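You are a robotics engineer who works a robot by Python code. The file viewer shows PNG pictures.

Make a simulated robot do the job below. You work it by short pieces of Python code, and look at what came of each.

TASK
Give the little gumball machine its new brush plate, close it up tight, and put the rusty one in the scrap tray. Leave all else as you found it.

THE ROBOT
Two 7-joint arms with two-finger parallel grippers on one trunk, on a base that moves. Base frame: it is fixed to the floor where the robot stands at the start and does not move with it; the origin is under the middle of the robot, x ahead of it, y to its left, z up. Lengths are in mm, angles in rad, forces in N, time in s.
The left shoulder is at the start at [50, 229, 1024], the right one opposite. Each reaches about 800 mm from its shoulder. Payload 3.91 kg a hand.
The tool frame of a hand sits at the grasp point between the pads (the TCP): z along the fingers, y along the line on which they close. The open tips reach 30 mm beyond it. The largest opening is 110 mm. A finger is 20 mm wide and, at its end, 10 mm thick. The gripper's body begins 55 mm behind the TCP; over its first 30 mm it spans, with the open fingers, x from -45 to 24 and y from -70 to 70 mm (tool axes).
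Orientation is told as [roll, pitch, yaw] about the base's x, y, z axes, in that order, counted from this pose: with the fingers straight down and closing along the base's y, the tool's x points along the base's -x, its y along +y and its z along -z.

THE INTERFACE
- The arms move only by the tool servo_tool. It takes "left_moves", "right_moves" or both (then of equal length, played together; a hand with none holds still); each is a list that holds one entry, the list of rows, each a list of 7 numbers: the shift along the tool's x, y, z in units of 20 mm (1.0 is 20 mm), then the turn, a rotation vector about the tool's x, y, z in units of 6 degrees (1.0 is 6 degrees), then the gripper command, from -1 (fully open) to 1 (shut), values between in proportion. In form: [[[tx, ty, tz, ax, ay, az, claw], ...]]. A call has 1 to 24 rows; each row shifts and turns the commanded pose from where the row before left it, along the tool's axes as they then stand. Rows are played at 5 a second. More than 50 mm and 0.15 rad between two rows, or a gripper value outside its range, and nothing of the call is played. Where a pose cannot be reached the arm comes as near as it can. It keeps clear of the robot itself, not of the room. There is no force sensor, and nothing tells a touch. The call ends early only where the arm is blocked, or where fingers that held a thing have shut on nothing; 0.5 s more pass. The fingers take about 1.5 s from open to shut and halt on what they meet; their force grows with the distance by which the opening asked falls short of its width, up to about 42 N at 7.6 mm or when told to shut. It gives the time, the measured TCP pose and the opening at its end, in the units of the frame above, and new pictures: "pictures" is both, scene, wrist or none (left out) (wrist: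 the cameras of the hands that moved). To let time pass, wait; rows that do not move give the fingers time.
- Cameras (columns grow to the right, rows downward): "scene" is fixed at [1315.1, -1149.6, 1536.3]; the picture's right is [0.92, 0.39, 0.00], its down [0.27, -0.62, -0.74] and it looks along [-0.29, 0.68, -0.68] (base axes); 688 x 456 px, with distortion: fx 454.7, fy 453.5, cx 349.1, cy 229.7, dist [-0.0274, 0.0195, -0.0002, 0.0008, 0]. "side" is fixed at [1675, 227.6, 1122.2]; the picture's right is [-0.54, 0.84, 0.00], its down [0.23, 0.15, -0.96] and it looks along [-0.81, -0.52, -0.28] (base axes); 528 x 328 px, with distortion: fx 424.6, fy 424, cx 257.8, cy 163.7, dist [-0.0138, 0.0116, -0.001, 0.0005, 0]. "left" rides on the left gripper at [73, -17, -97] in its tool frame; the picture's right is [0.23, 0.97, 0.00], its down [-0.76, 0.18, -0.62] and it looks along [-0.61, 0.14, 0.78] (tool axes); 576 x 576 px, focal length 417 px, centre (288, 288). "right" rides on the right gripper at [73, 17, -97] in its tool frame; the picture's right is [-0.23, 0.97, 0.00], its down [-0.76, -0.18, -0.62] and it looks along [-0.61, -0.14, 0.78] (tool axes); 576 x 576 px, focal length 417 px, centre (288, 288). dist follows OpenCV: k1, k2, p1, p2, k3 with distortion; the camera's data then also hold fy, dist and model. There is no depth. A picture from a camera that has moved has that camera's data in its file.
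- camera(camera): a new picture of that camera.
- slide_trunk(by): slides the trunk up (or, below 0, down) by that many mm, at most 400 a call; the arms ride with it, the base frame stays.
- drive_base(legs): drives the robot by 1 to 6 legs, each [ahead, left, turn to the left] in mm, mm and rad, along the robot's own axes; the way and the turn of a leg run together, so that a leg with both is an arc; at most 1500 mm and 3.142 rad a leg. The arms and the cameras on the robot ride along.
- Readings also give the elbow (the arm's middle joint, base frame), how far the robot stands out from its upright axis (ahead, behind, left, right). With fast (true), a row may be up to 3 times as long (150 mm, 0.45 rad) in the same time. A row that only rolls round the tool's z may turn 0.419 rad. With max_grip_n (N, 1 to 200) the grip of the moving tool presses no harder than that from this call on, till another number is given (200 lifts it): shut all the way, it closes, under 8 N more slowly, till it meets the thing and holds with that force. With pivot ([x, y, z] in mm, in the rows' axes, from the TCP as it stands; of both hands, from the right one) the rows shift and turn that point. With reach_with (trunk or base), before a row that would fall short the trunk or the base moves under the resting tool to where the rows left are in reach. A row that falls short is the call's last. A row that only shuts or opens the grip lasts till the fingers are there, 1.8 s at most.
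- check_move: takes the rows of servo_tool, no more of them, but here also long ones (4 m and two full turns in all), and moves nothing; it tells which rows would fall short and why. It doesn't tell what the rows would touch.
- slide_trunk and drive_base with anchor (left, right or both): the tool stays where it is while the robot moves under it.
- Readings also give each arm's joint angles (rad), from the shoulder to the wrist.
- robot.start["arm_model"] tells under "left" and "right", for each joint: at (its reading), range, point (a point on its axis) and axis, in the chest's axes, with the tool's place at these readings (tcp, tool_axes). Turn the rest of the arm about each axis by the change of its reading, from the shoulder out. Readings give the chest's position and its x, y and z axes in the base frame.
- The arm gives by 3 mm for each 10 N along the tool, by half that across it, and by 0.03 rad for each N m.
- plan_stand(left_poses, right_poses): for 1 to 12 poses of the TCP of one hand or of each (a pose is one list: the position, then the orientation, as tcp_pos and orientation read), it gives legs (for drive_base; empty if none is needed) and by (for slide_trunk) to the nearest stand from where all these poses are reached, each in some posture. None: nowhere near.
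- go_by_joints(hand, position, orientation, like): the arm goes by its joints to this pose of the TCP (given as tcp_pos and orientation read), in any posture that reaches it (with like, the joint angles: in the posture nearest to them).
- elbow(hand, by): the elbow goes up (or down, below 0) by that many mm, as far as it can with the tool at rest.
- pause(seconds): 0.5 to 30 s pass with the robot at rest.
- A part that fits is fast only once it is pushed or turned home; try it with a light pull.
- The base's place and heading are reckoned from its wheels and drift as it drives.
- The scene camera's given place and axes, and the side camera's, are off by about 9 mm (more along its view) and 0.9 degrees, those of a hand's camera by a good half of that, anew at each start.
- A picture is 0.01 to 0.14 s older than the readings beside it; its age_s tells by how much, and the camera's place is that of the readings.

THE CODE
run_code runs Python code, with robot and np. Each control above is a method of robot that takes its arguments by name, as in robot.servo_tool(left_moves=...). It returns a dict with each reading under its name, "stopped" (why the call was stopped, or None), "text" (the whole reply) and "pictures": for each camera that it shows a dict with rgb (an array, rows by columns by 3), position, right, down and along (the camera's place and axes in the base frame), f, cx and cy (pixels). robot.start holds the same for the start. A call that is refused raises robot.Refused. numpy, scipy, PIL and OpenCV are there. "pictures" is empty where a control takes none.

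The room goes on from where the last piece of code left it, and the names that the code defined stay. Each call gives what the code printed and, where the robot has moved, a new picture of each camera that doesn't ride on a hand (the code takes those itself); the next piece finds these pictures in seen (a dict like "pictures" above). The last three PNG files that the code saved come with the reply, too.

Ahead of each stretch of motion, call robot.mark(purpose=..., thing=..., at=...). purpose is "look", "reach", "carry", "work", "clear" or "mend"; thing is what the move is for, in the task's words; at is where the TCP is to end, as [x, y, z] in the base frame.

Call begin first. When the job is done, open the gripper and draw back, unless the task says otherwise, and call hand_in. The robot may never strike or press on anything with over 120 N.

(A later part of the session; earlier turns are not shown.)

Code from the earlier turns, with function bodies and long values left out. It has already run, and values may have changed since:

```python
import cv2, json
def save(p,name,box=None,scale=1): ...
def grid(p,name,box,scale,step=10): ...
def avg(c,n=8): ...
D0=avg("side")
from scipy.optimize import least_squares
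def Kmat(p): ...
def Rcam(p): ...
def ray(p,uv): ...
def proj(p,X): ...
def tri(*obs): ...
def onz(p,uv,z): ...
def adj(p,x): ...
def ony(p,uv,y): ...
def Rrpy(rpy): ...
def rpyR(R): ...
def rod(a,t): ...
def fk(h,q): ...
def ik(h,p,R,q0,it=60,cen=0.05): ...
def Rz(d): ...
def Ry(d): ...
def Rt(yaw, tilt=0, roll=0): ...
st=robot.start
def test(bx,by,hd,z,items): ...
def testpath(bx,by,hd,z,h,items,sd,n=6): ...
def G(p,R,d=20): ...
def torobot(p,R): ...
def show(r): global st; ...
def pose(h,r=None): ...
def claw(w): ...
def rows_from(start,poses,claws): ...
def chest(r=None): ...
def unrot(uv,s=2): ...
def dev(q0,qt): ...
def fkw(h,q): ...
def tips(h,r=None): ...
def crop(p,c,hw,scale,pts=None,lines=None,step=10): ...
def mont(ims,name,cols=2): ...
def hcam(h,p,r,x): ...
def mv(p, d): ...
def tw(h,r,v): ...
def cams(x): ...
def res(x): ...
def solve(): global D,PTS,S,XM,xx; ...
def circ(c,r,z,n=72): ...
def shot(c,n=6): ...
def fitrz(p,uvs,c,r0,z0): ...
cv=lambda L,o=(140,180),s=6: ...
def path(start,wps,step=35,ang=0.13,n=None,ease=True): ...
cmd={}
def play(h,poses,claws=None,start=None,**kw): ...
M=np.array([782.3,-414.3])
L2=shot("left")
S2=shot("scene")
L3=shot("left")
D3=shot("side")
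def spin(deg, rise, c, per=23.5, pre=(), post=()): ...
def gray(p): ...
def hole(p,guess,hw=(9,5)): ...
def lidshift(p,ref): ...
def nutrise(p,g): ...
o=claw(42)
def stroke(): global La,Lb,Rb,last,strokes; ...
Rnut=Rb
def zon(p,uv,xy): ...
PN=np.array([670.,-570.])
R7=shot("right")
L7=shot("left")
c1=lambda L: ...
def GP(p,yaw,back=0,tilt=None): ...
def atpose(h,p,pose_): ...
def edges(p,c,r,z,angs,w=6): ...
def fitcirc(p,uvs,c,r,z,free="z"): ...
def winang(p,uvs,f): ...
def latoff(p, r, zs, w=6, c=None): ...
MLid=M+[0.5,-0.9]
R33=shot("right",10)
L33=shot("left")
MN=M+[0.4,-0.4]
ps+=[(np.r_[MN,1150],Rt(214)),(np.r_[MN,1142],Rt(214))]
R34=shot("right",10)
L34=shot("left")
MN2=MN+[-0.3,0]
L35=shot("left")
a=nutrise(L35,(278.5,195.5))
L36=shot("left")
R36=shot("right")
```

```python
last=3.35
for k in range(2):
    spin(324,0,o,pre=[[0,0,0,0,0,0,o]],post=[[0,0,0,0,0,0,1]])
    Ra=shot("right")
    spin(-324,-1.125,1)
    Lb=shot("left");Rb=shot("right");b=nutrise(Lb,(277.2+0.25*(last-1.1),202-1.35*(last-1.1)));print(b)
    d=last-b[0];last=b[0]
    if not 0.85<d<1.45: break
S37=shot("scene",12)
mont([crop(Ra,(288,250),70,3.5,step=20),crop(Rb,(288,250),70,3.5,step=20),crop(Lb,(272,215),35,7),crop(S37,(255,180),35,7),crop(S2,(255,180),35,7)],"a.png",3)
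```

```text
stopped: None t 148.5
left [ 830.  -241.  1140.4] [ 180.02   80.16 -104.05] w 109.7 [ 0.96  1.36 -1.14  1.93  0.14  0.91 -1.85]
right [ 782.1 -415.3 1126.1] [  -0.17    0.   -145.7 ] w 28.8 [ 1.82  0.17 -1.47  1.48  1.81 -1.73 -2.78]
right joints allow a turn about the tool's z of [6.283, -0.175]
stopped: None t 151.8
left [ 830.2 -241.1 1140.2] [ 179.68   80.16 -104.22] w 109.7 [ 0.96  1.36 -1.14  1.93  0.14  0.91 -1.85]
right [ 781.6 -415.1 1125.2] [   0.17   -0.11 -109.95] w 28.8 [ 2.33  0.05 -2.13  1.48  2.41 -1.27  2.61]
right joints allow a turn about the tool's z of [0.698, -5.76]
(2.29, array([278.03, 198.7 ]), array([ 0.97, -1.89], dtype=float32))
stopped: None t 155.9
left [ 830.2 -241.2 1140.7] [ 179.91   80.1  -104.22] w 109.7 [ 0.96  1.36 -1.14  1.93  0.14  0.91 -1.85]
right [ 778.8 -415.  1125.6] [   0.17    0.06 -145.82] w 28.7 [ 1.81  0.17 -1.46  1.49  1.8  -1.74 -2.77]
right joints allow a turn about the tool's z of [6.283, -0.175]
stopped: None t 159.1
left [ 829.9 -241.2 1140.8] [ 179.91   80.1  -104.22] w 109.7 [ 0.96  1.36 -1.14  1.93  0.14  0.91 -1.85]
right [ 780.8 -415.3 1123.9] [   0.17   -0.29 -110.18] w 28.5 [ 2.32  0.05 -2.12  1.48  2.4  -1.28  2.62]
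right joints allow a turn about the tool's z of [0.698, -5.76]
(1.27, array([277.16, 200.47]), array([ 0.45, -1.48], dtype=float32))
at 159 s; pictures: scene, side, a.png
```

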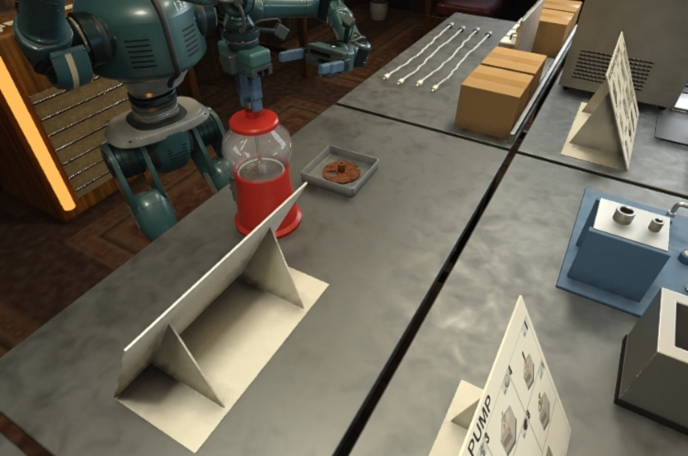

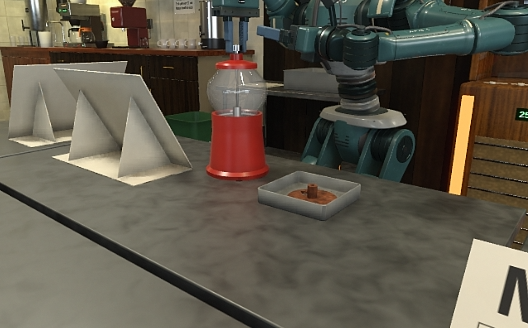

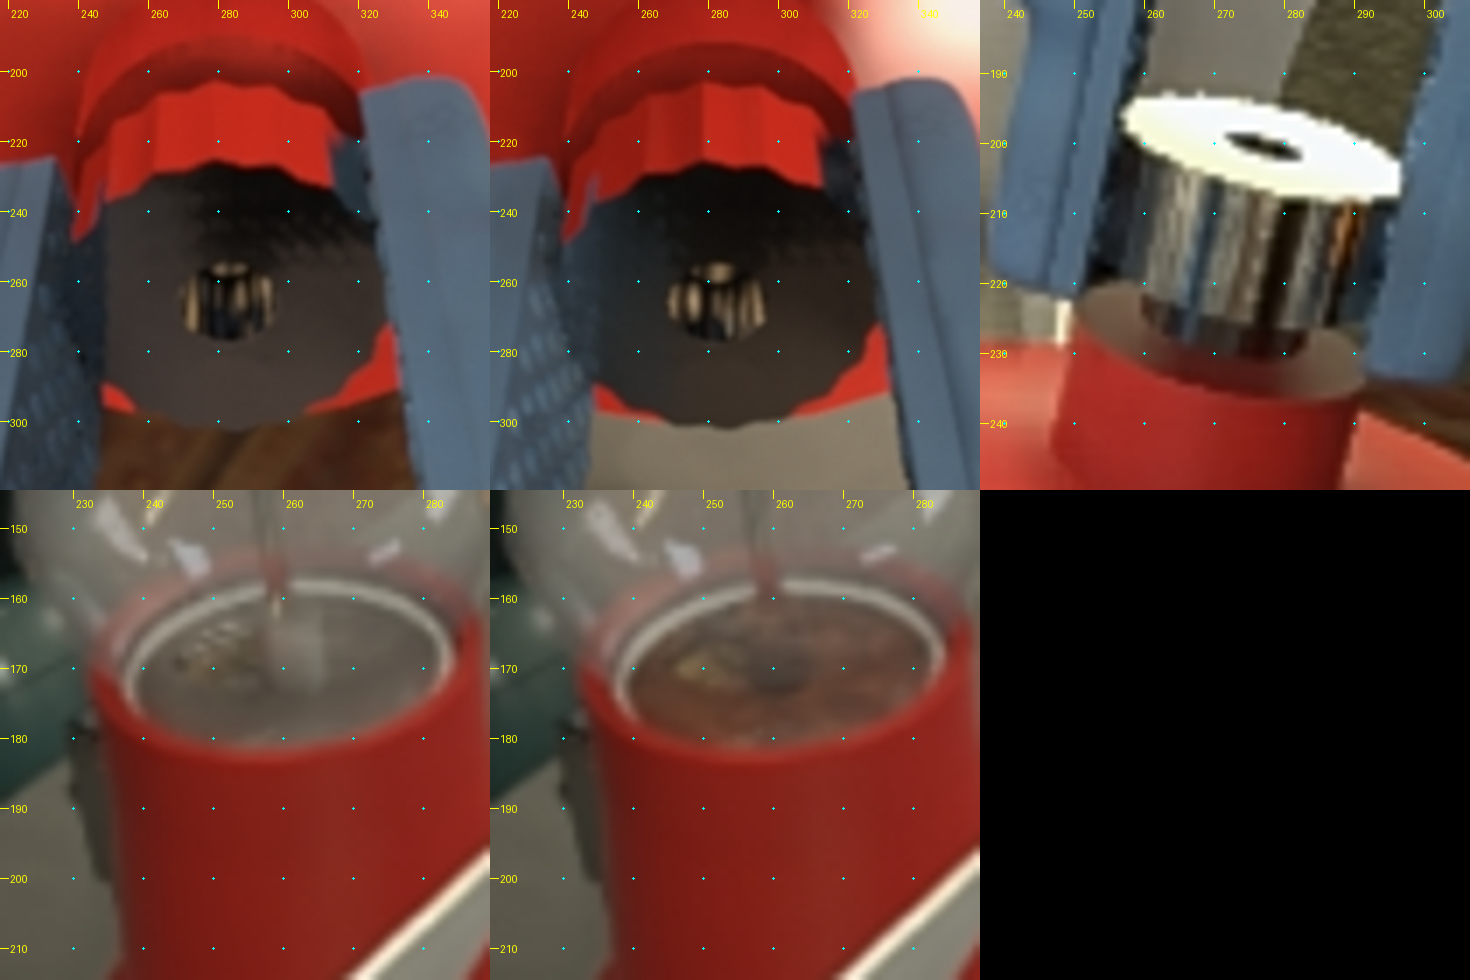

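```python
def foot(p):
    g=gray(p)[179:182,222:256].mean(0);g=np.clip(np.median(g)-g-8,0,None);return float((g*np.arange(222,256)).sum()/g.sum())
print("foot",foot(D0),foot(D3))
spin(330,0,o,pre=[[0,0,0,0,0,0,o]],post=[[0,0,0,0,0,0,1]])
Ra=shot("right")
ycmd=220
def status():
    global Lb,Rb,Db,Sb
    Lb=shot("left");Rb=shot("right");Db=shot("side",12);Sb=shot("scene",12)
    lag=(np.degrees(st["right_orientation"][2])-ycmd+180)%360-180
    print("yaw",ycmd,"lag %.2f"%lag,"rise",nutrise(Lb,(277,202))[0],"foot %.2f"%foot(Db));return lag
spin(-280,-0.97,1);ycmd-=280;status()
mont([crop(Ra,(288,250),70,3.5,step=20),crop(Rb,(288,250),70,3.5,step=20),crop(Lb,(272,215),35,7),crop(Sb,(255,180),35,7),crop(Db,(238,160),35,7)],"a.png",3)
```

```text
foot 238.84705874749946 238.67391293260687
stopped: None t 163.7
left [ 830.1 -240.9 1140.7] [ 179.91   80.1  -104.16] w 109.7 [ 0.96  1.36 -1.14  1.93  0.14  0.91 -1.85]
right [ 780.7 -415.2 1123.4] [   0.06    0.   -139.92] w 28.5 [ 1.8   0.17 -1.45  1.48  1.79 -1.74 -2.88]
right joints allow a turn about the tool's z of [6.283, 0.0]
stopped: None t 166.5
left [ 830.2 -240.9 1140.6] [ 179.91   80.1  -104.22] w 109.7 [ 0.96  1.36 -1.14  1.93  0.14  0.91 -1.85]
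right [ 782.2 -415.6 1123.3] [ -0.06  -0.11 -60.1 ] w 28.5 [ 2.19  0.11 -1.96  1.48  2.22 -1.37  1.84]
right joints allow a turn about the tool's z of [1.571, -4.887]
yaw -60 lag -0.10 rise None foot 239.03
at 167 s; pictures: scene, side, a.png
```

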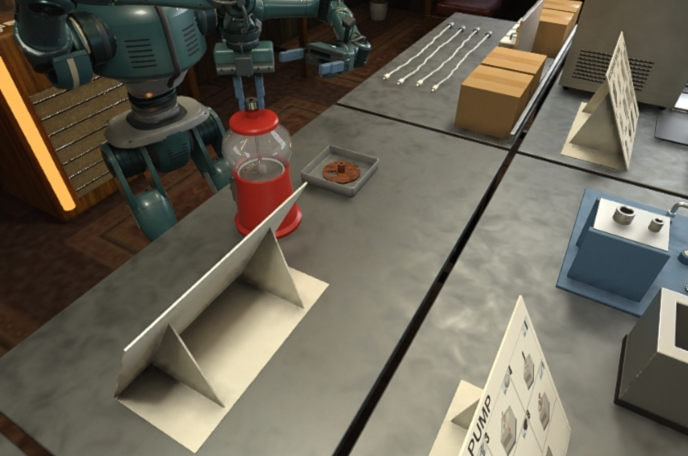

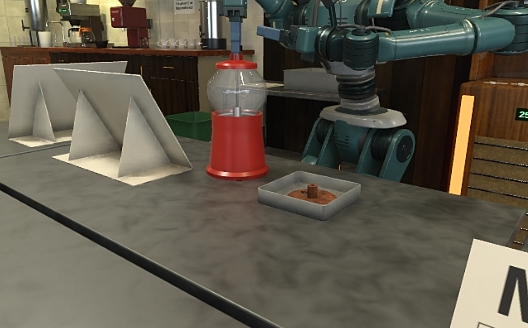

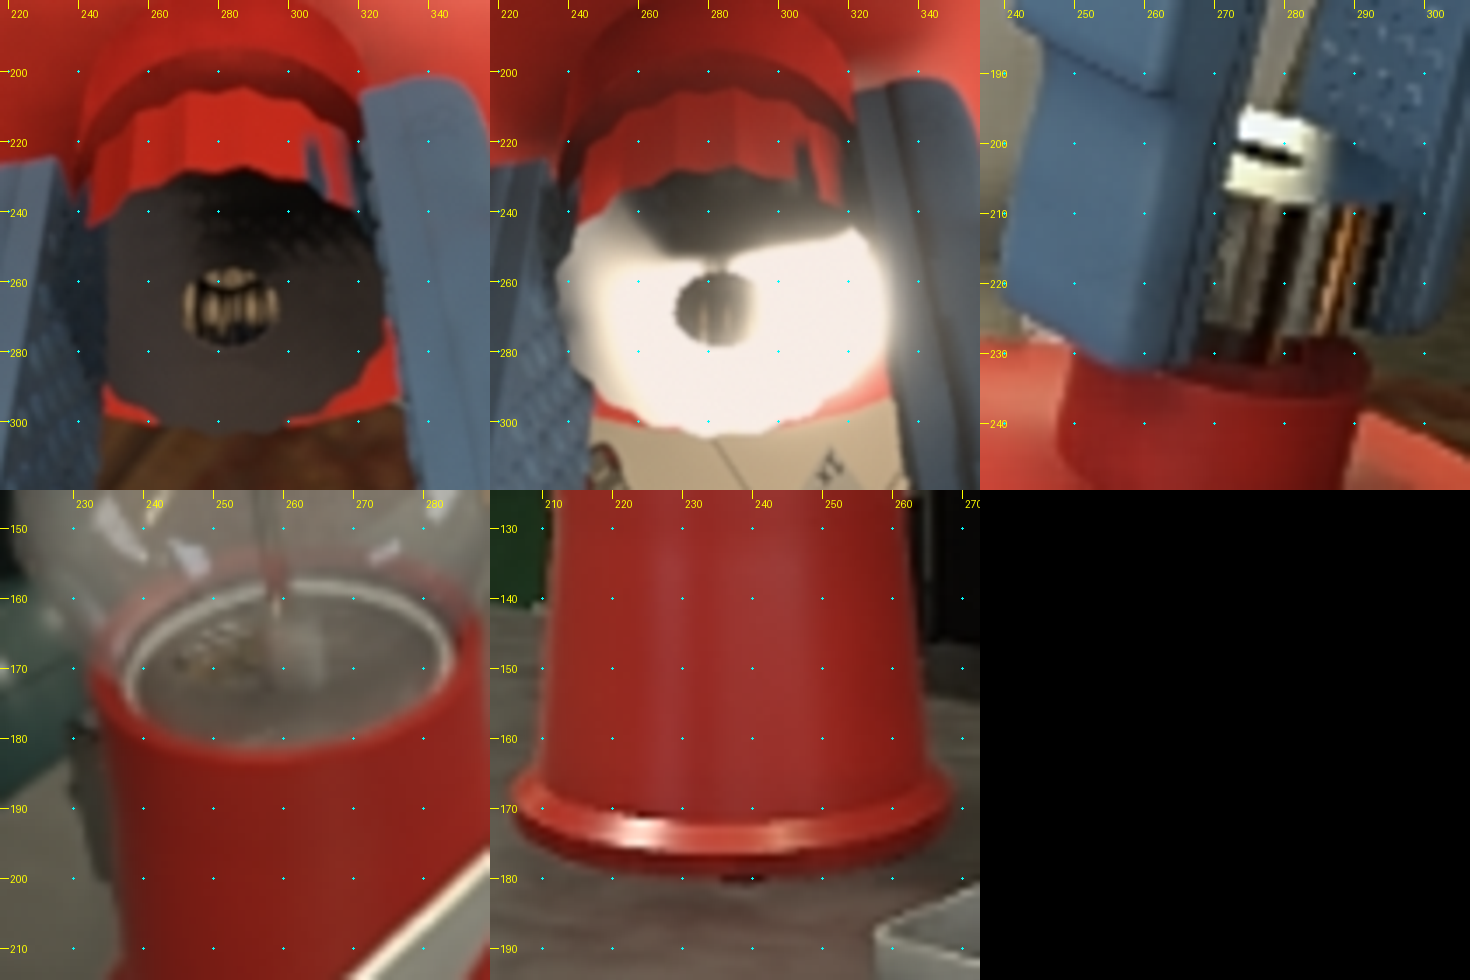

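```python
hist=[]
for k in range(3):
    spin(-18,-0.06,1,per=10);ycmd-=18;lag=status();hist.append((Rb,Lb,Db,Sb))
    if lag>0.35 or abs(foot(Db)-238.9)>0.8: break
mont([crop(h[0],(288,250),70,3.5,step=20) for h in hist]+[crop(Lb,(272,215),35,7),crop(Sb,(255,180),35,7),crop(Db,(238,160),35,7)],"a.png",3)
```

```text
stopped: None t 167.3
left [ 830.3 -240.8 1140.5] [ 179.85   80.04 -104.16] w 109.7 [ 0.96  1.36 -1.14  1.93  0.14  0.91 -1.85]
right [ 782.1 -415.7 1123.3] [  0.    -0.06 -78.15] w 28.5 [ 2.24  0.09 -2.01  1.49  2.28 -1.34  2.13]
right joints allow a turn about the tool's z of [1.222, -5.236]
yaw -78 lag -0.15 rise 0.1 foot 238.93
stopped: None t 168.0
left [ 830.1 -241.1 1140.8] [ 180.02   80.1  -103.99] w 109.7 [ 0.96  1.36 -1.14  1.93  0.14  0.91 -1.85]
right [ 782.  -415.7 1123.2] [  0.06  -0.23 -96.14] w 28.5 [ 2.26  0.08 -2.05  1.48  2.32 -1.31  2.42]
right joints allow a turn about the tool's z of [0.873, -5.585]
yaw -96 lag -0.14 rise 0.15 foot 238.69
stopped: None t 168.7
left [ 830.4 -240.8 1140.4] [ 179.79   80.16 -104.16] w 109.7 [ 0.96  1.36 -1.14  1.93  0.14  0.91 -1.85]
right [ 781.8 -415.6 1123.1] [   0.     -0.17 -114.08] w 28.5 [ 2.31  0.06 -2.11  1.49  2.39 -1.28  2.7 ]
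right joints allow a turn about the tool's z of [0.524, -5.934]
yaw -114 lag -0.08 rise 0.01 foot 238.68
at 169 s; pictures: scene, side, a.png
```

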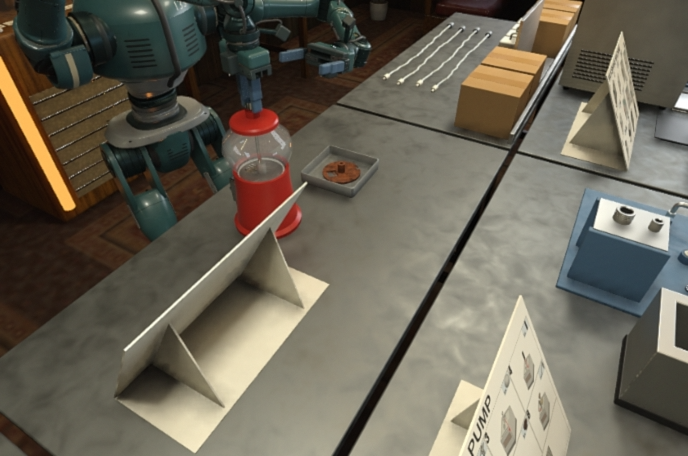

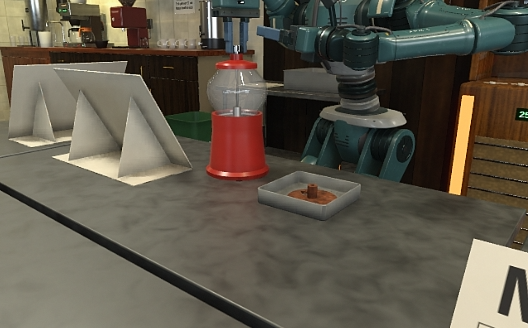

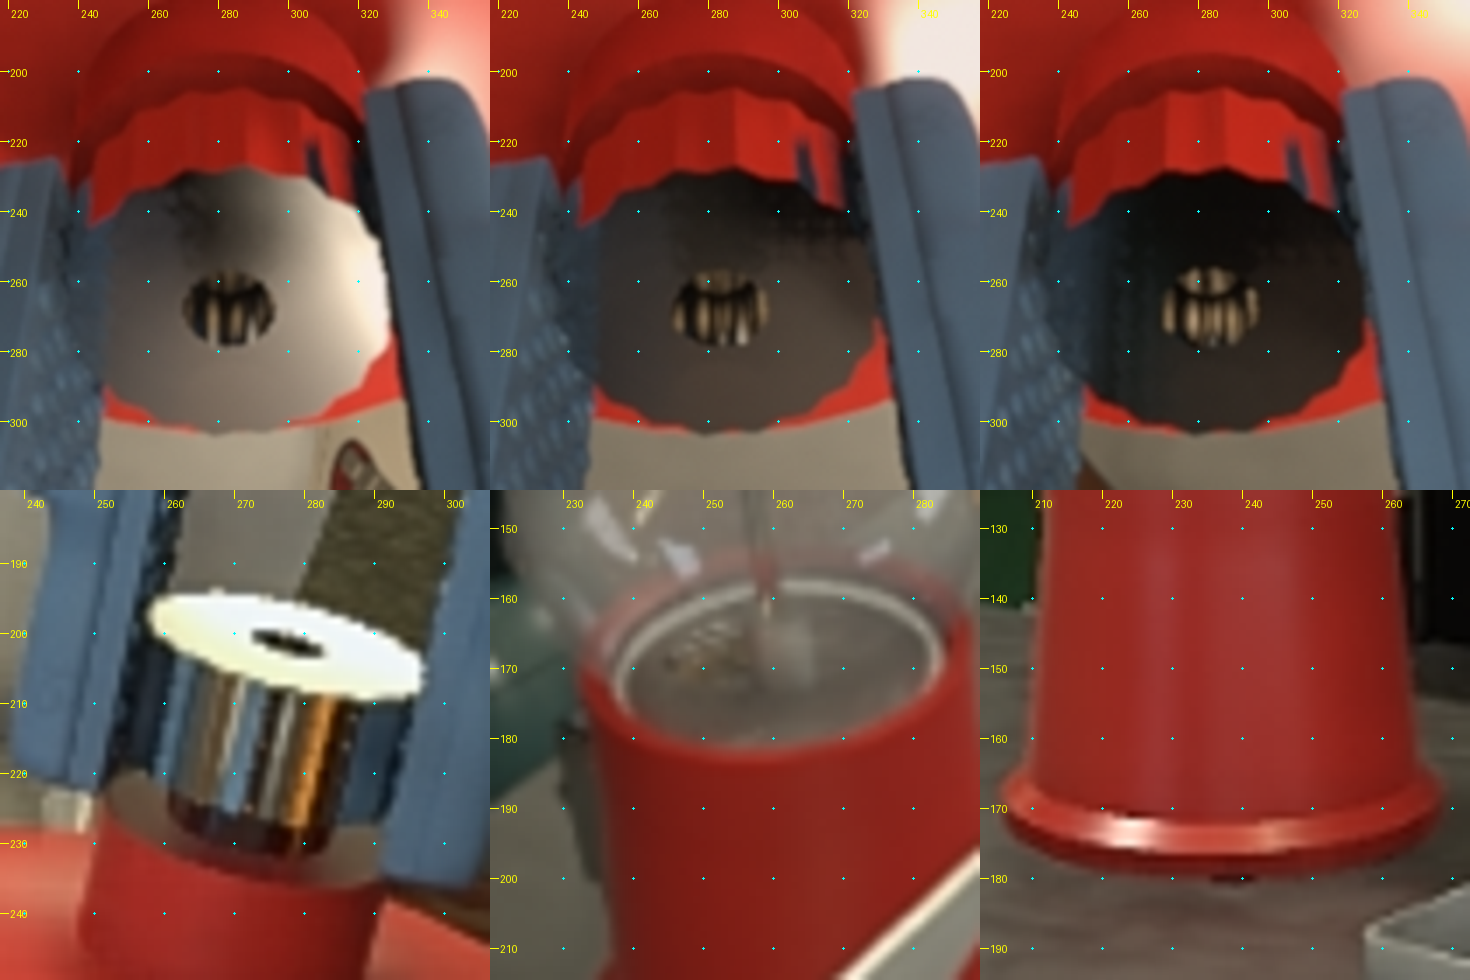

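```python
spin(-20,-0.06,1,per=10);ycmd-=20;lag=status();hist.append((Rb,Lb,Db,Sb))
mont([crop(h[0],(288,250),70,3.5,step=20) for h in hist[-2:]]+[crop(Rb,(288,130),130,1.9,step=40),crop(Lb,(272,215),35,7),crop(Sb,(255,180),35,7),crop(Db,(238,160),35,7)],"a.png",3)
```

```text
stopped: None t 169.5
left [ 830.4 -241.  1140.7] [ 179.79   80.16 -104.16] w 109.7 [ 0.96  1.36 -1.14  1.93  0.14  0.91 -1.85]
right [ 781.1 -415.  1123.2] [   0.06   -0.06 -134.19] w 28.5 [ 2.36  0.02 -2.18  1.49  2.47 -1.24  3.  ]
right joints allow a turn about the tool's z of [0.175, -6.283]
yaw -134 lag -0.19 rise -0.04 foot 238.66
at 169 s; pictures: scene, side, a.png
```

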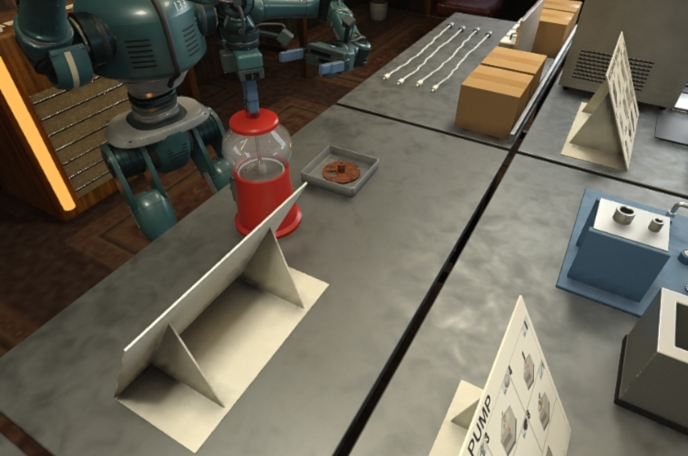

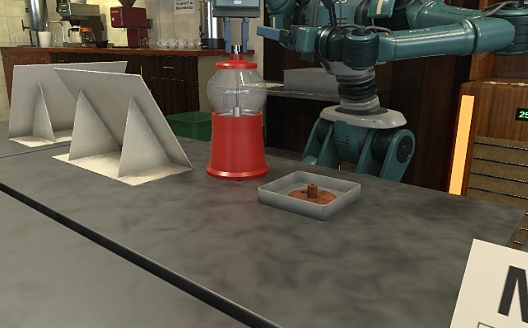

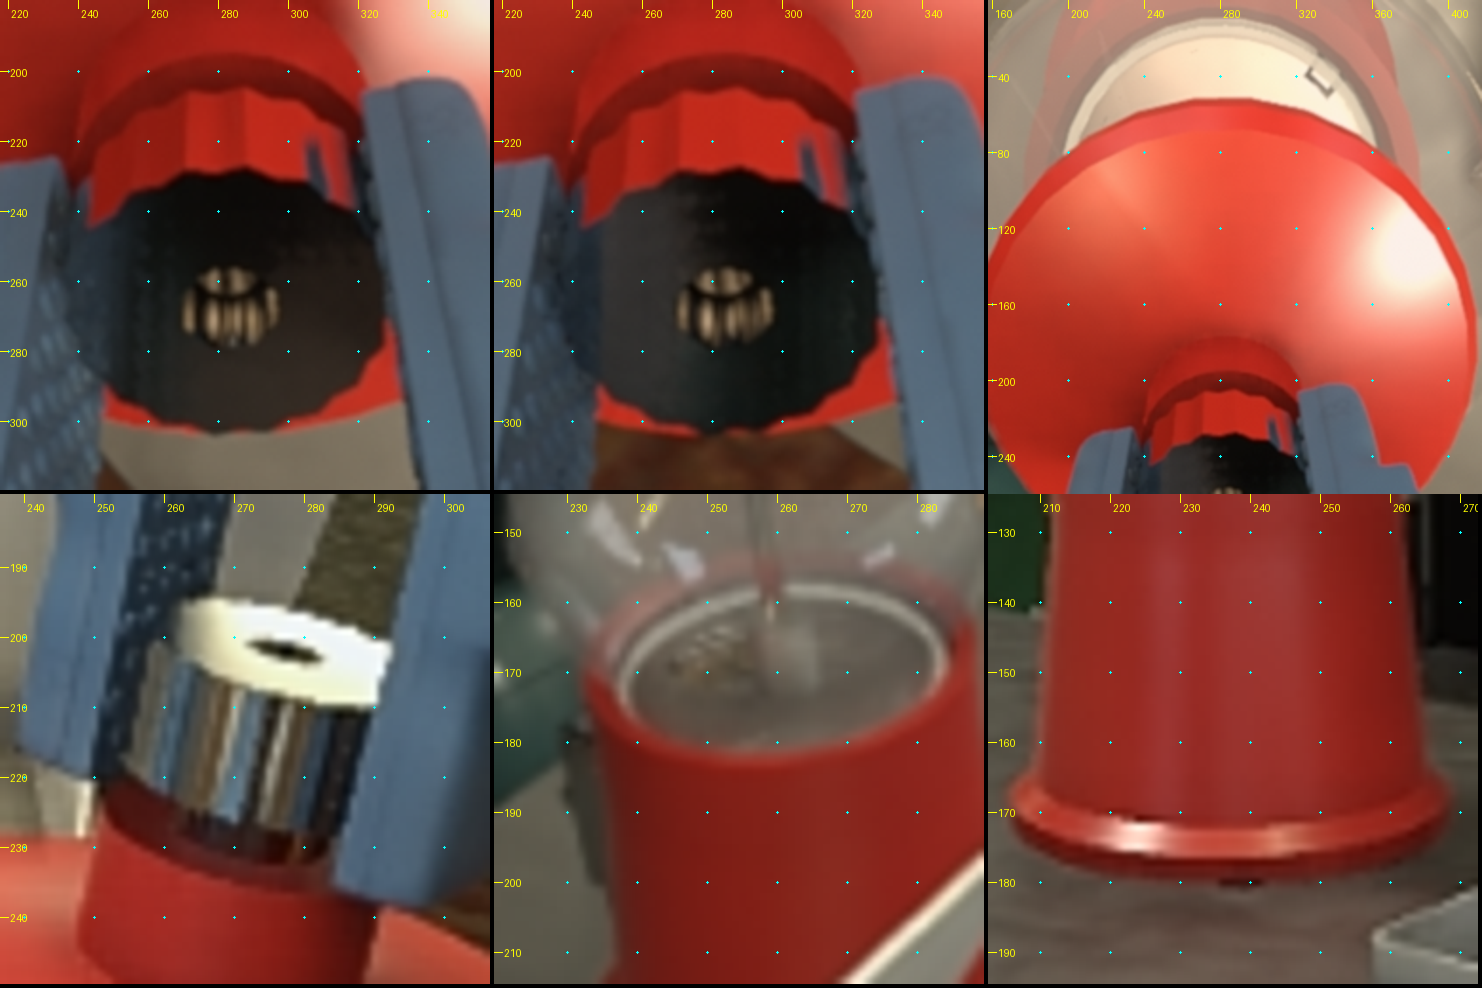

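```python
spin(180,0,o,pre=[[0,0,0,0,0,0,o]],post=[[0,0,0,0,0,0,1]]);ycmd+=180;status();hist=[(Rb,Lb,Db,Sb)]
def knurl(p):
    # phase of the nut's knurl in the hand (deg), from its outline toward the camera
    q=atpose("right",p,(np.zeros(3),Rt(0)));c=onz(q,(283.3,267.5),-13)[:2]
    e=edges(q,c,14.7,-13,np.arange(115,216,1.),4);X=np.array([onz(q,uv,-13)[:2]-c for uv in e])
    a=np.arctan2(X[:,1],X[:,0]);r=np.linalg.norm(X,axis=1)
    A=np.c_[np.ones(len(a)),np.cos(a),np.sin(a),np.cos(20*a),np.sin(20*a)]
    s=least_squares(lambda x:A@x-r,[14.7,0,0,0,0],loss="cauchy",f_scale=0.1).x
    return round(np.degrees(np.arctan2(s[4],s[3]))/20,1),round(np.hypot(s[3],s[4]),2)
k0=knurl(Rb);print("knurl",k0)
for k in range(2):
    spin(-14,-0.05,1,per=10);ycmd-=14;lag=status();hist.append((Rb,Lb,Db,Sb));print("knurl",knurl(Rb))
    if lag>0.3 or abs(foot(Db)-238.8)>0.8: break
mont([crop(h[0],(288,250),70,3.5,step=20) for h in hist[-3:]]+[crop(Rb,(288,130),130,1.9,step=40),crop(Sb,(255,180),35,7),crop(Db,(238,160),35,7)],"a.png",3)
```

```text
stopped: None t 172.6
left [ 830.4 -241.1 1140.6] [ 179.79   80.16 -104.16] w 109.7 [ 0.96  1.36 -1.14  1.93  0.14  0.91 -1.85]
right [ 781.  -415.1 1123. ] [-0.17 -0.29 46.35] w 28.5 [ 2.    0.17 -1.71  1.49  2.   -1.54  0.09]
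right joints allow a turn about the tool's z of [3.316, -3.142]
yaw 46 lag 0.35 rise -0.01 foot 238.69
knurl (np.float64(3.5), np.float64(0.01))
stopped: None t 173.4
left [ 830.3 -240.8 1140.6] [ 179.74   80.16 -104.11] w 109.7 [ 0.96  1.36 -1.14  1.93  0.14  0.91 -1.85]
right [ 781.  -414.9 1123. ] [-0.23 -0.29 32.2 ] w 28.5 [ 2.02  0.17 -1.73  1.49  2.01 -1.53  0.33]
right joints allow a turn about the tool's z of [3.142, -3.316]
yaw 32 lag 0.20 rise -0.1 foot 238.76
knurl (np.float64(4.7), np.float64(0.02))
stopped: None t 174.1
left [ 830.1 -241.1 1140.7] [ 179.85   80.16 -104.11] w 109.7 [ 0.96  1.36 -1.14  1.93  0.14  0.91 -1.85]
right [ 780.9 -414.8 1122.9] [-0.23 -0.29 18.22] w 28.5 [ 2.05  0.16 -1.77  1.49  2.04 -1.5   0.57]
right joints allow a turn about the tool's z of [2.793, -3.665]
yaw 18 lag 0.22 rise None foot 238.65
knurl (np.float64(4.8), np.float64(0.02))
at 174 s; pictures: scene, side, a.png
```

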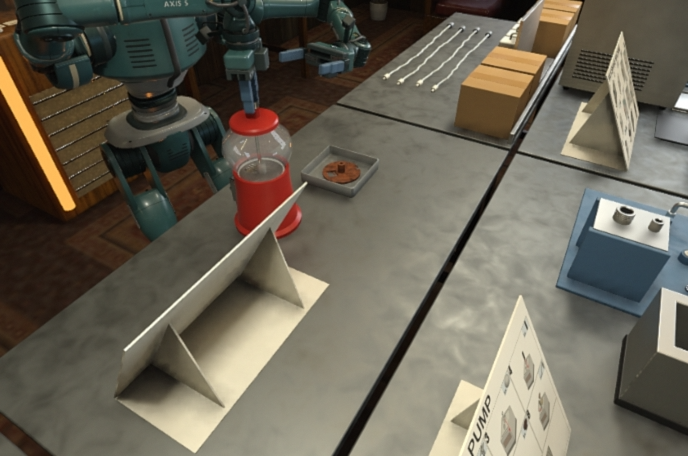

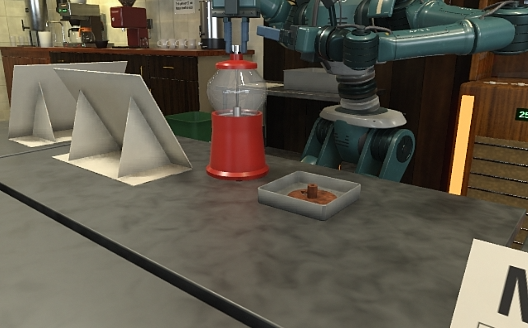

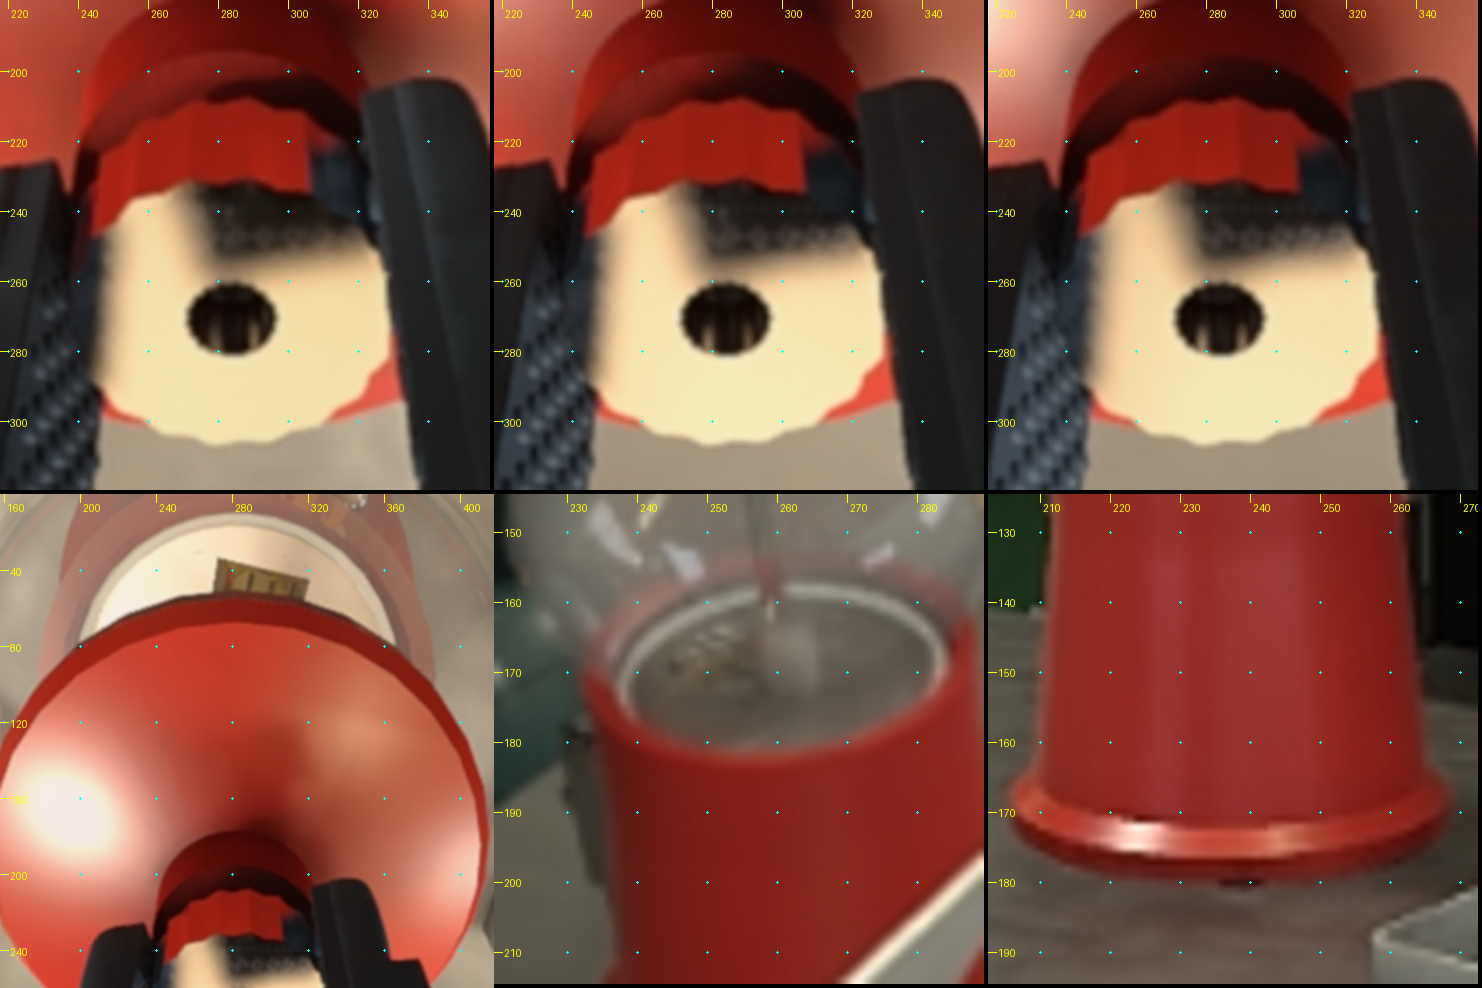

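```python
def knurl(p,N=18):
    q=atpose("right",p,(np.zeros(3),Rt(0)));c=onz(q,(283.8,270.3),-12)[:2]
    e=edges(q,c,14.7,-12,np.arange(125,206,1.),4);X=np.array([onz(q,uv,-12)[:2]-c for uv in e])
    a=np.arctan2(X[:,1],X[:,0]);r=np.linalg.norm(X,axis=1)
    A=np.c_[np.ones(len(a)),np.cos(a),np.sin(a),np.cos(N*a),np.sin(N*a)]
    s=least_squares(lambda x:A@x-r,[14.7,0,0,0,0],loss="cauchy",f_scale=0.2).x
    return round(float(np.degrees(np.arctan2(s[4],s[3]))/N),1),round(float(np.hypot(s[3],s[4])),2)
amps={N:[knurl(h[0],N) for h in hist] for N in (14,15,16,17,18,19)};print(amps)
NK=max(amps,key=lambda N:amps[N][-1][1]);k0=amps[NK][-1][0];per=360/NK
for k in range(6):
    spin(-14,-0.05,1,per=10);ycmd-=14;lag=status();hist.append((Rb,Lb,Db,Sb));kk=knurl(Rb,NK);sl=(kk[0]-k0+per/2)%per-per/2;print("knurl",kk,sl)
    if lag>0.5 or abs(foot(Db)-238.8)>0.8 or abs(sl)>1.8: break
mont([crop(h[0],(288,250),70,3.5,step=20) for h in hist[-3:]]+[crop(Rb,(288,130),130,1.9,step=40),crop(Sb,(255,180),35,7),crop(Db,(238,160),35,7)],"a.png",3)
```

```text
{14: [(5.8, 0.14), (6.3, 0.16), (4.5, 0.12)], 15: [(-7.8, 0.19), (-7.8, 0.21), (-8.0, 0.19)], 16: [(3.0, 0.22), (2.8, 0.24), (2.9, 0.23)], 17: [(-8.7, 0.24), (-9.0, 0.24), (-8.8, 0.24)], 18: [(0.6, 0.23), (0.6, 0.23), (0.9, 0.23)], 19: [(9.3, 0.2), (-9.3, 0.21), (-9.0, 0.22)]}
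stopped: None t 174.8
left [ 830.6 -240.9 1140.5] [ 179.68   80.21 -104.22] w 109.7 [ 0.96  1.36 -1.14  1.93  0.14  0.91 -1.85]
right [ 780.9 -414.7 1122.9] [-0.29 -0.29  4.18] w 28.5 [ 2.06  0.15 -1.79  1.49  2.06 -1.49  0.81]
right joints allow a turn about the tool's z of [2.618, -3.84]
yaw 4 lag 0.18 rise None foot 238.66
knurl (-9.5, 0.26) -0.6999999999999993
stopped: None t 175.5
left [ 830.  -241.2 1140.8] [ 179.97   80.16 -104.05] w 109.7 [ 0.96  1.36 -1.14  1.93  0.14  0.91 -1.85]
right [ 780.9 -414.5 1122.9] [-0.11 -0.17 -9.74] w 28.5 [ 2.09  0.14 -1.83  1.49  2.1  -1.46  1.03]
right joints allow a turn about the tool's z of [2.443, -4.014]
yaw -10 lag 0.26 rise None foot 239.02
knurl (-9.5, 0.27) -0.6999999999999993
stopped: None t 176.2
left [ 830.4 -240.9 1140.7] [-179.97   80.04 -103.88] w 109.7 [ 0.96  1.36 -1.14  1.93  0.14  0.91 -1.85]
right [ 780.4 -414.3 1123. ] [ -0.11  -0.29 -24.06] w 28.5 [ 2.12  0.14 -1.86  1.49  2.13 -1.44  1.26]
right joints allow a turn about the tool's z of [2.094, -4.363]
yaw -24 lag -0.06 rise None foot 238.70
knurl (-9.3, 0.28) -0.5
stopped: None t 176.9
left [ 830.5 -240.9 1140.5] [ 179.68   80.1  -104.22] w 109.7 [ 0.96  1.36 -1.14  1.93  0.14  0.91 -1.85]
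right [ 780.5 -414.2 1123. ] [ -0.23  -0.29 -37.7 ] w 28.5 [ 2.14  0.13 -1.89  1.49  2.15 -1.42  1.49]
right joints allow a turn about the tool's z of [1.92, -4.538]
yaw -38 lag 0.30 rise None foot 238.66
knurl (-9.6, 0.25) -0.7999999999999989
stopped: None t 177.6
left [ 830.  -241.2 1140.8] [ 179.91   80.04 -104.05] w 109.7 [ 0.96  1.36 -1.14  1.93  0.14  0.91 -1.85]
right [ 780.6 -414.1 1122.9] [ -0.06  -0.06 -51.85] w 28.5 [ 2.18  0.12 -1.94  1.48  2.21 -1.39  1.71]
right joints allow a turn about the tool's z of [1.571, -4.887]
yaw -52 lag 0.15 rise None foot 238.80
knurl (-9.4, 0.29) -0.5999999999999996
stopped: None t 178.3
left [ 830.4 -239.7 1138.7] [ 179.91   80.04 -104.05] w 109.7 [ 0.96  1.36 -1.14  1.93  0.14  0.91 -1.85]
right [ 780.7 -414.  1122.9] [ -0.17  -0.06 -65.78] w 28.5 [ 2.2   0.11 -1.97  1.48  2.23 -1.37  1.94]
right joints allow a turn about the tool's z of [1.396, -5.061]
yaw -66 lag 0.22 rise None foot 238.66
knurl (-9.5, 0.28) -0.6999999999999993
at 178 s; pictures: scene, side, a.png
```

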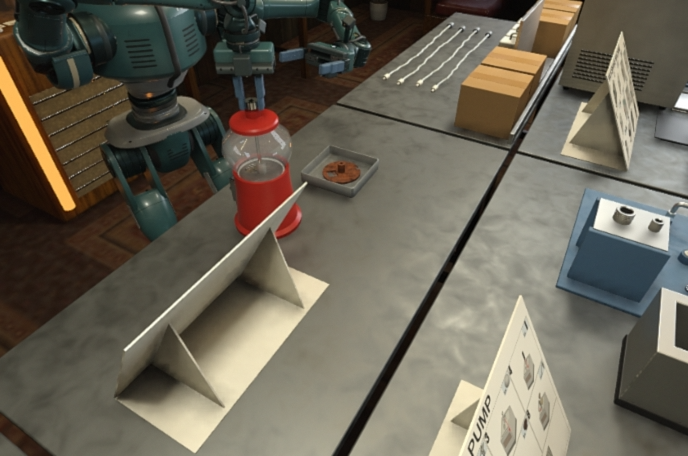

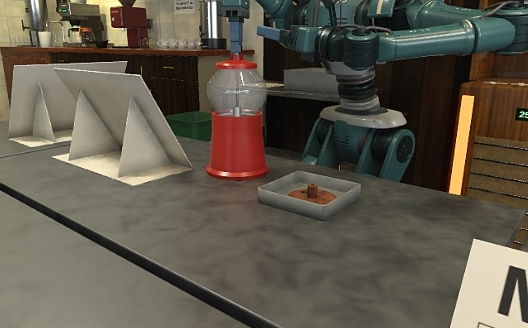

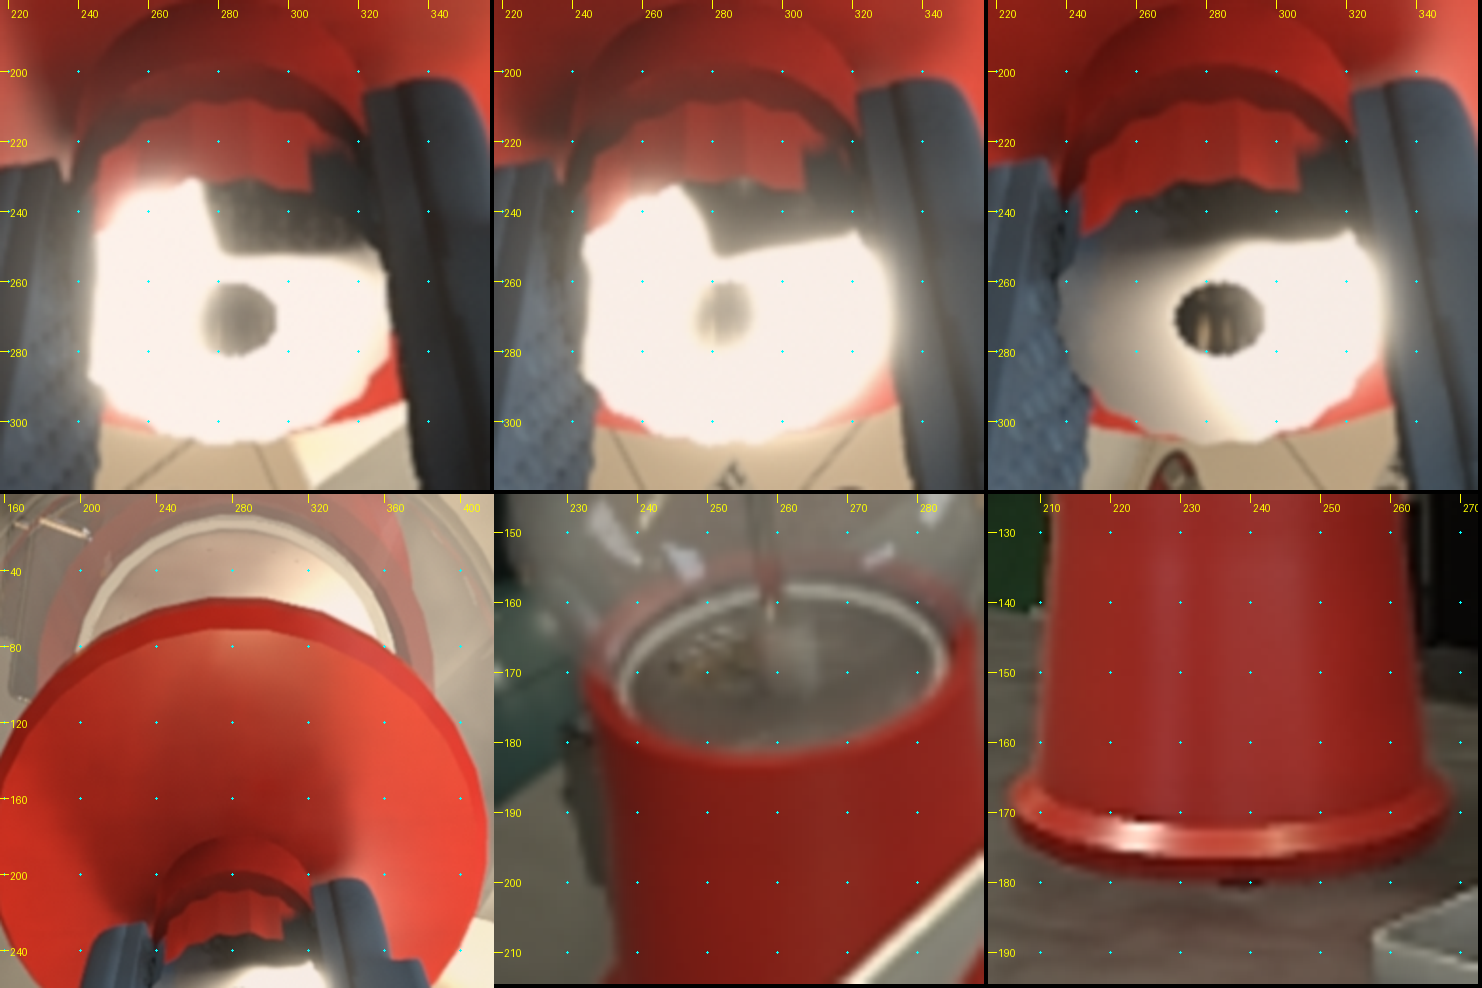

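```python
def shift(p,ref,box,mode="red"):
    def f(q):
        a=np.asarray(q["rgb"],np.float32)
        g=np.clip((a[...,0]-a[...,1])/(a.sum(2)+30)*4,0,1) if mode=="red" else a.mean(2)/255
        return np.ascontiguousarray(g[box[1]:box[3],box[0]:box[2]])
    W=np.eye(2,3,dtype=np.float32);cv2.findTransformECC(f(ref),f(p),W,cv2.MOTION_TRANSLATION);return W[:,2]
def topedge(p,x):
    g=gray(p)[188:214,x-1:x+2].mean(1);ys=np.arange(188,214);yy=np.arange(188,213,0.05);gi=np.interp(yy,ys,g);m=yy[gi>200]
    return (round(m.min(),2),round(m.max(),2)) if len(m) else None
for nm,L in [("L2",L2),("L3",L3),("L7",L7),("L33",L33),("L36",L36)]+[("h%d"%i,h[1]) for i,h in enumerate(hist)]:
    a=lidshift(L,L2);b=shift(L,L2,(180,328,285,349));print(nm,"lid",a,"rim",b,"lid-rim %.2f"%(a[1]-b[1]),topedge(L,278))
mont([crop(L2,(272,215),30,8),crop(hist[0][1],(272,215),30,8),crop(hist[-1][1],(272,215),30,8),crop(L2,(240,320),60,4,step=20),crop(hist[0][1],(240,320),60,4,step=20),crop(hist[-1][1],(240,320),60,4,step=20)],"a.png",3)
```

```text
L2 lid [-0.  0.] rim [-0.  0.] lid-rim 0.00 (np.float64(198.4), np.float64(210.0))
L3 lid [ 0.05 -0.12] rim [-0.02 -0.07] lid-rim -0.05 (np.float64(198.4), np.float64(209.75))
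L7 lid [-0.23  0.  ] rim [-0.08 -0.03] lid-rim 0.03 None
L33 lid [ 0.37 -2.1 ] rim [-0.16 -1.18] lid-rim -0.92 (np.float64(211.0), np.float64(211.15))
L36 lid [ 0.63 -1.89] rim [-0.2  -0.91] lid-rim -0.97 (np.float64(191.65), np.float64(203.25))
h0 lid [ 1.23 -1.75] rim [ 0.12 -0.93] lid-rim -0.82 (np.float64(196.45), np.float64(207.55))
h1 lid [ 1.14 -1.91] rim [ 0.14 -1.02] lid-rim -0.89 (np.float64(196.3), np.float64(208.1))
h2 lid [ 0.8  -1.63] rim [-0.07 -0.84] lid-rim -0.79 (np.float64(196.75), np.float64(200.2))
h3 lid [ 1.46 -1.99] rim [ 0.3  -1.07] lid-rim -0.92 None
h4 lid [ 0.67 -1.44] rim [-0.19 -0.74] lid-rim -0.70 None
h5 lid [ 1.31 -1.62] rim [ 0.36 -0.82] lid-rim -0.80 None
h6 lid [ 1.39 -2.  ] rim [ 0.21 -1.08] lid-rim -0.92 None
h7 lid [ 0.7  -1.39] rim [-0.26 -0.69] lid-rim -0.70 None
h8 lid [ 1.02 -1.97] rim [ 0.07 -1.06] lid-rim -0.91 (np.float64(196.85), np.float64(208.3))
at 178 s; pictures: a.png
```

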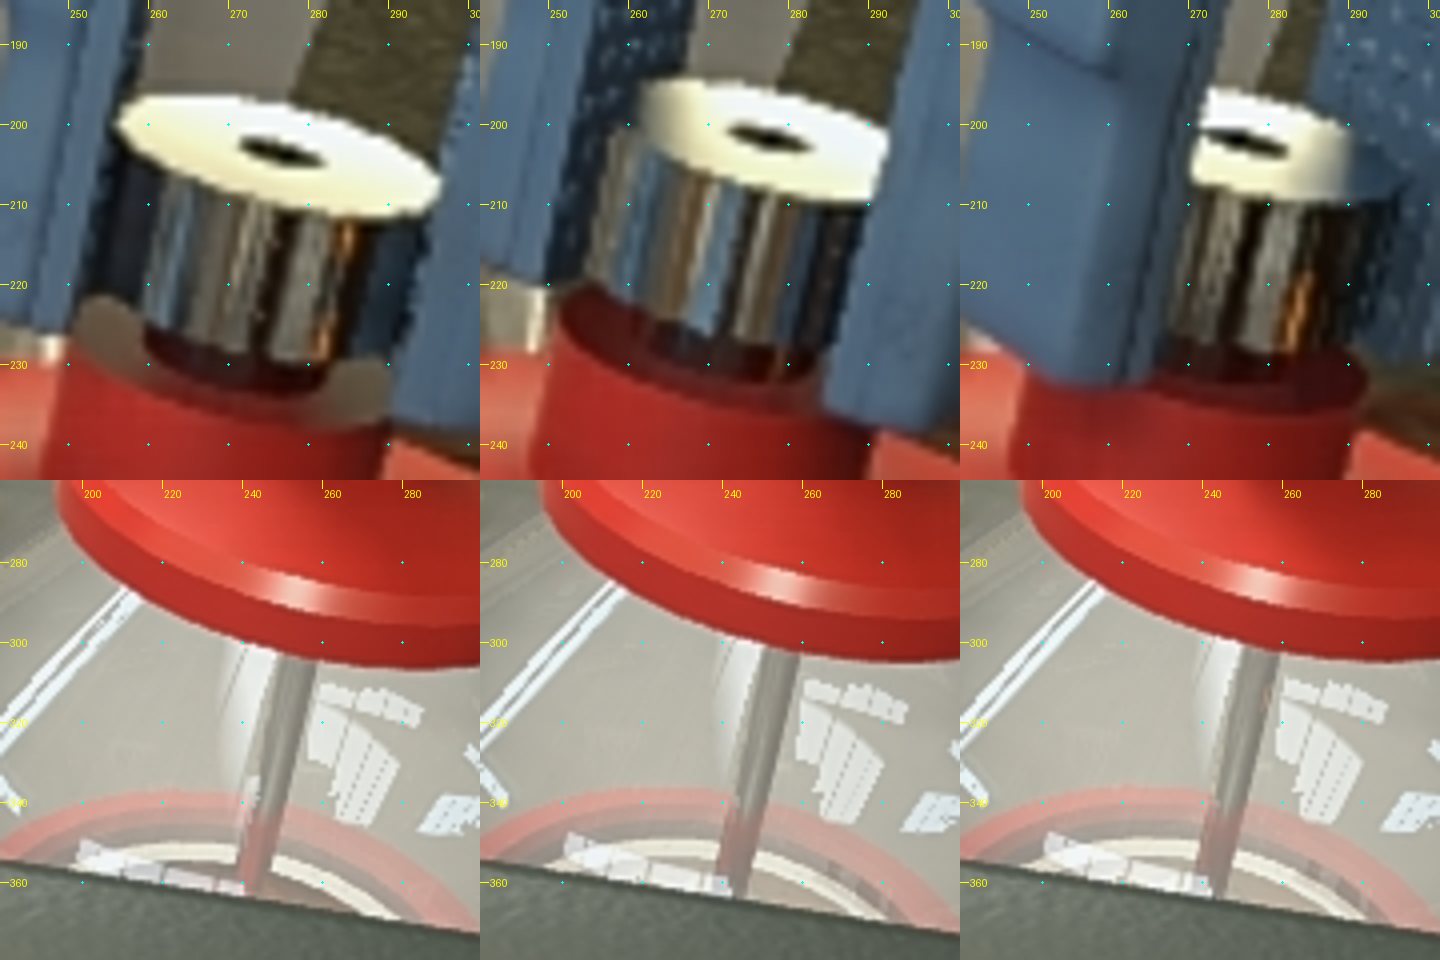

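```python
k0=-9.5
for k in range(4):
    spin(-14,-0.05,1,per=10);ycmd-=14;lag=status();hist.append((Rb,Lb,Db,Sb));kk=knurl(Rb,NK);sl=(kk[0]-k0+per/2)%per-per/2;print("knurl",kk,sl)
    if lag>0.5 or abs(foot(Db)-238.8)>0.8 or abs(sl)>1.8: break
mont([crop(h[0],(288,250),70,3.5,step=20) for h in hist[-3:]]+[crop(Lb,(272,215),35,7),crop(Sb,(255,180),35,7),crop(Db,(238,160),35,7)],"a.png",3)
```

```text
stopped: None t 179.0
left [ 830.3 -239.8 1138.6] [ 179.85   80.04 -104.05] w 109.7 [ 0.96  1.36 -1.14  1.93  0.14  0.91 -1.85]
right [ 780.8 -414.  1122.8] [  0.11  -0.17 -79.64] w 28.5 [ 2.24  0.09 -2.01  1.49  2.28 -1.34  2.16]
right joints allow a turn about the tool's z of [1.222, -5.236]
yaw -80 lag 0.36 rise -0.46 foot 238.79
knurl (-9.0, 0.27) 0.5
stopped: None t 179.7
left [ 830.5 -239.9 1138.7] [ 179.91   80.04 -104.05] w 109.7 [ 0.96  1.36 -1.14  1.93  0.14  0.91 -1.85]
right [ 780.9 -414.  1122.8] [  0.11  -0.11 -93.22] w 28.5 [ 2.26  0.08 -2.04  1.49  2.31 -1.32  2.38]
right joints allow a turn about the tool's z of [0.873, -5.585]
yaw -94 lag 0.78 rise -0.47 foot 238.65
knurl (-9.7, 0.24) -0.1999999999999993
at 180 s; pictures: scene, side, a.png
```

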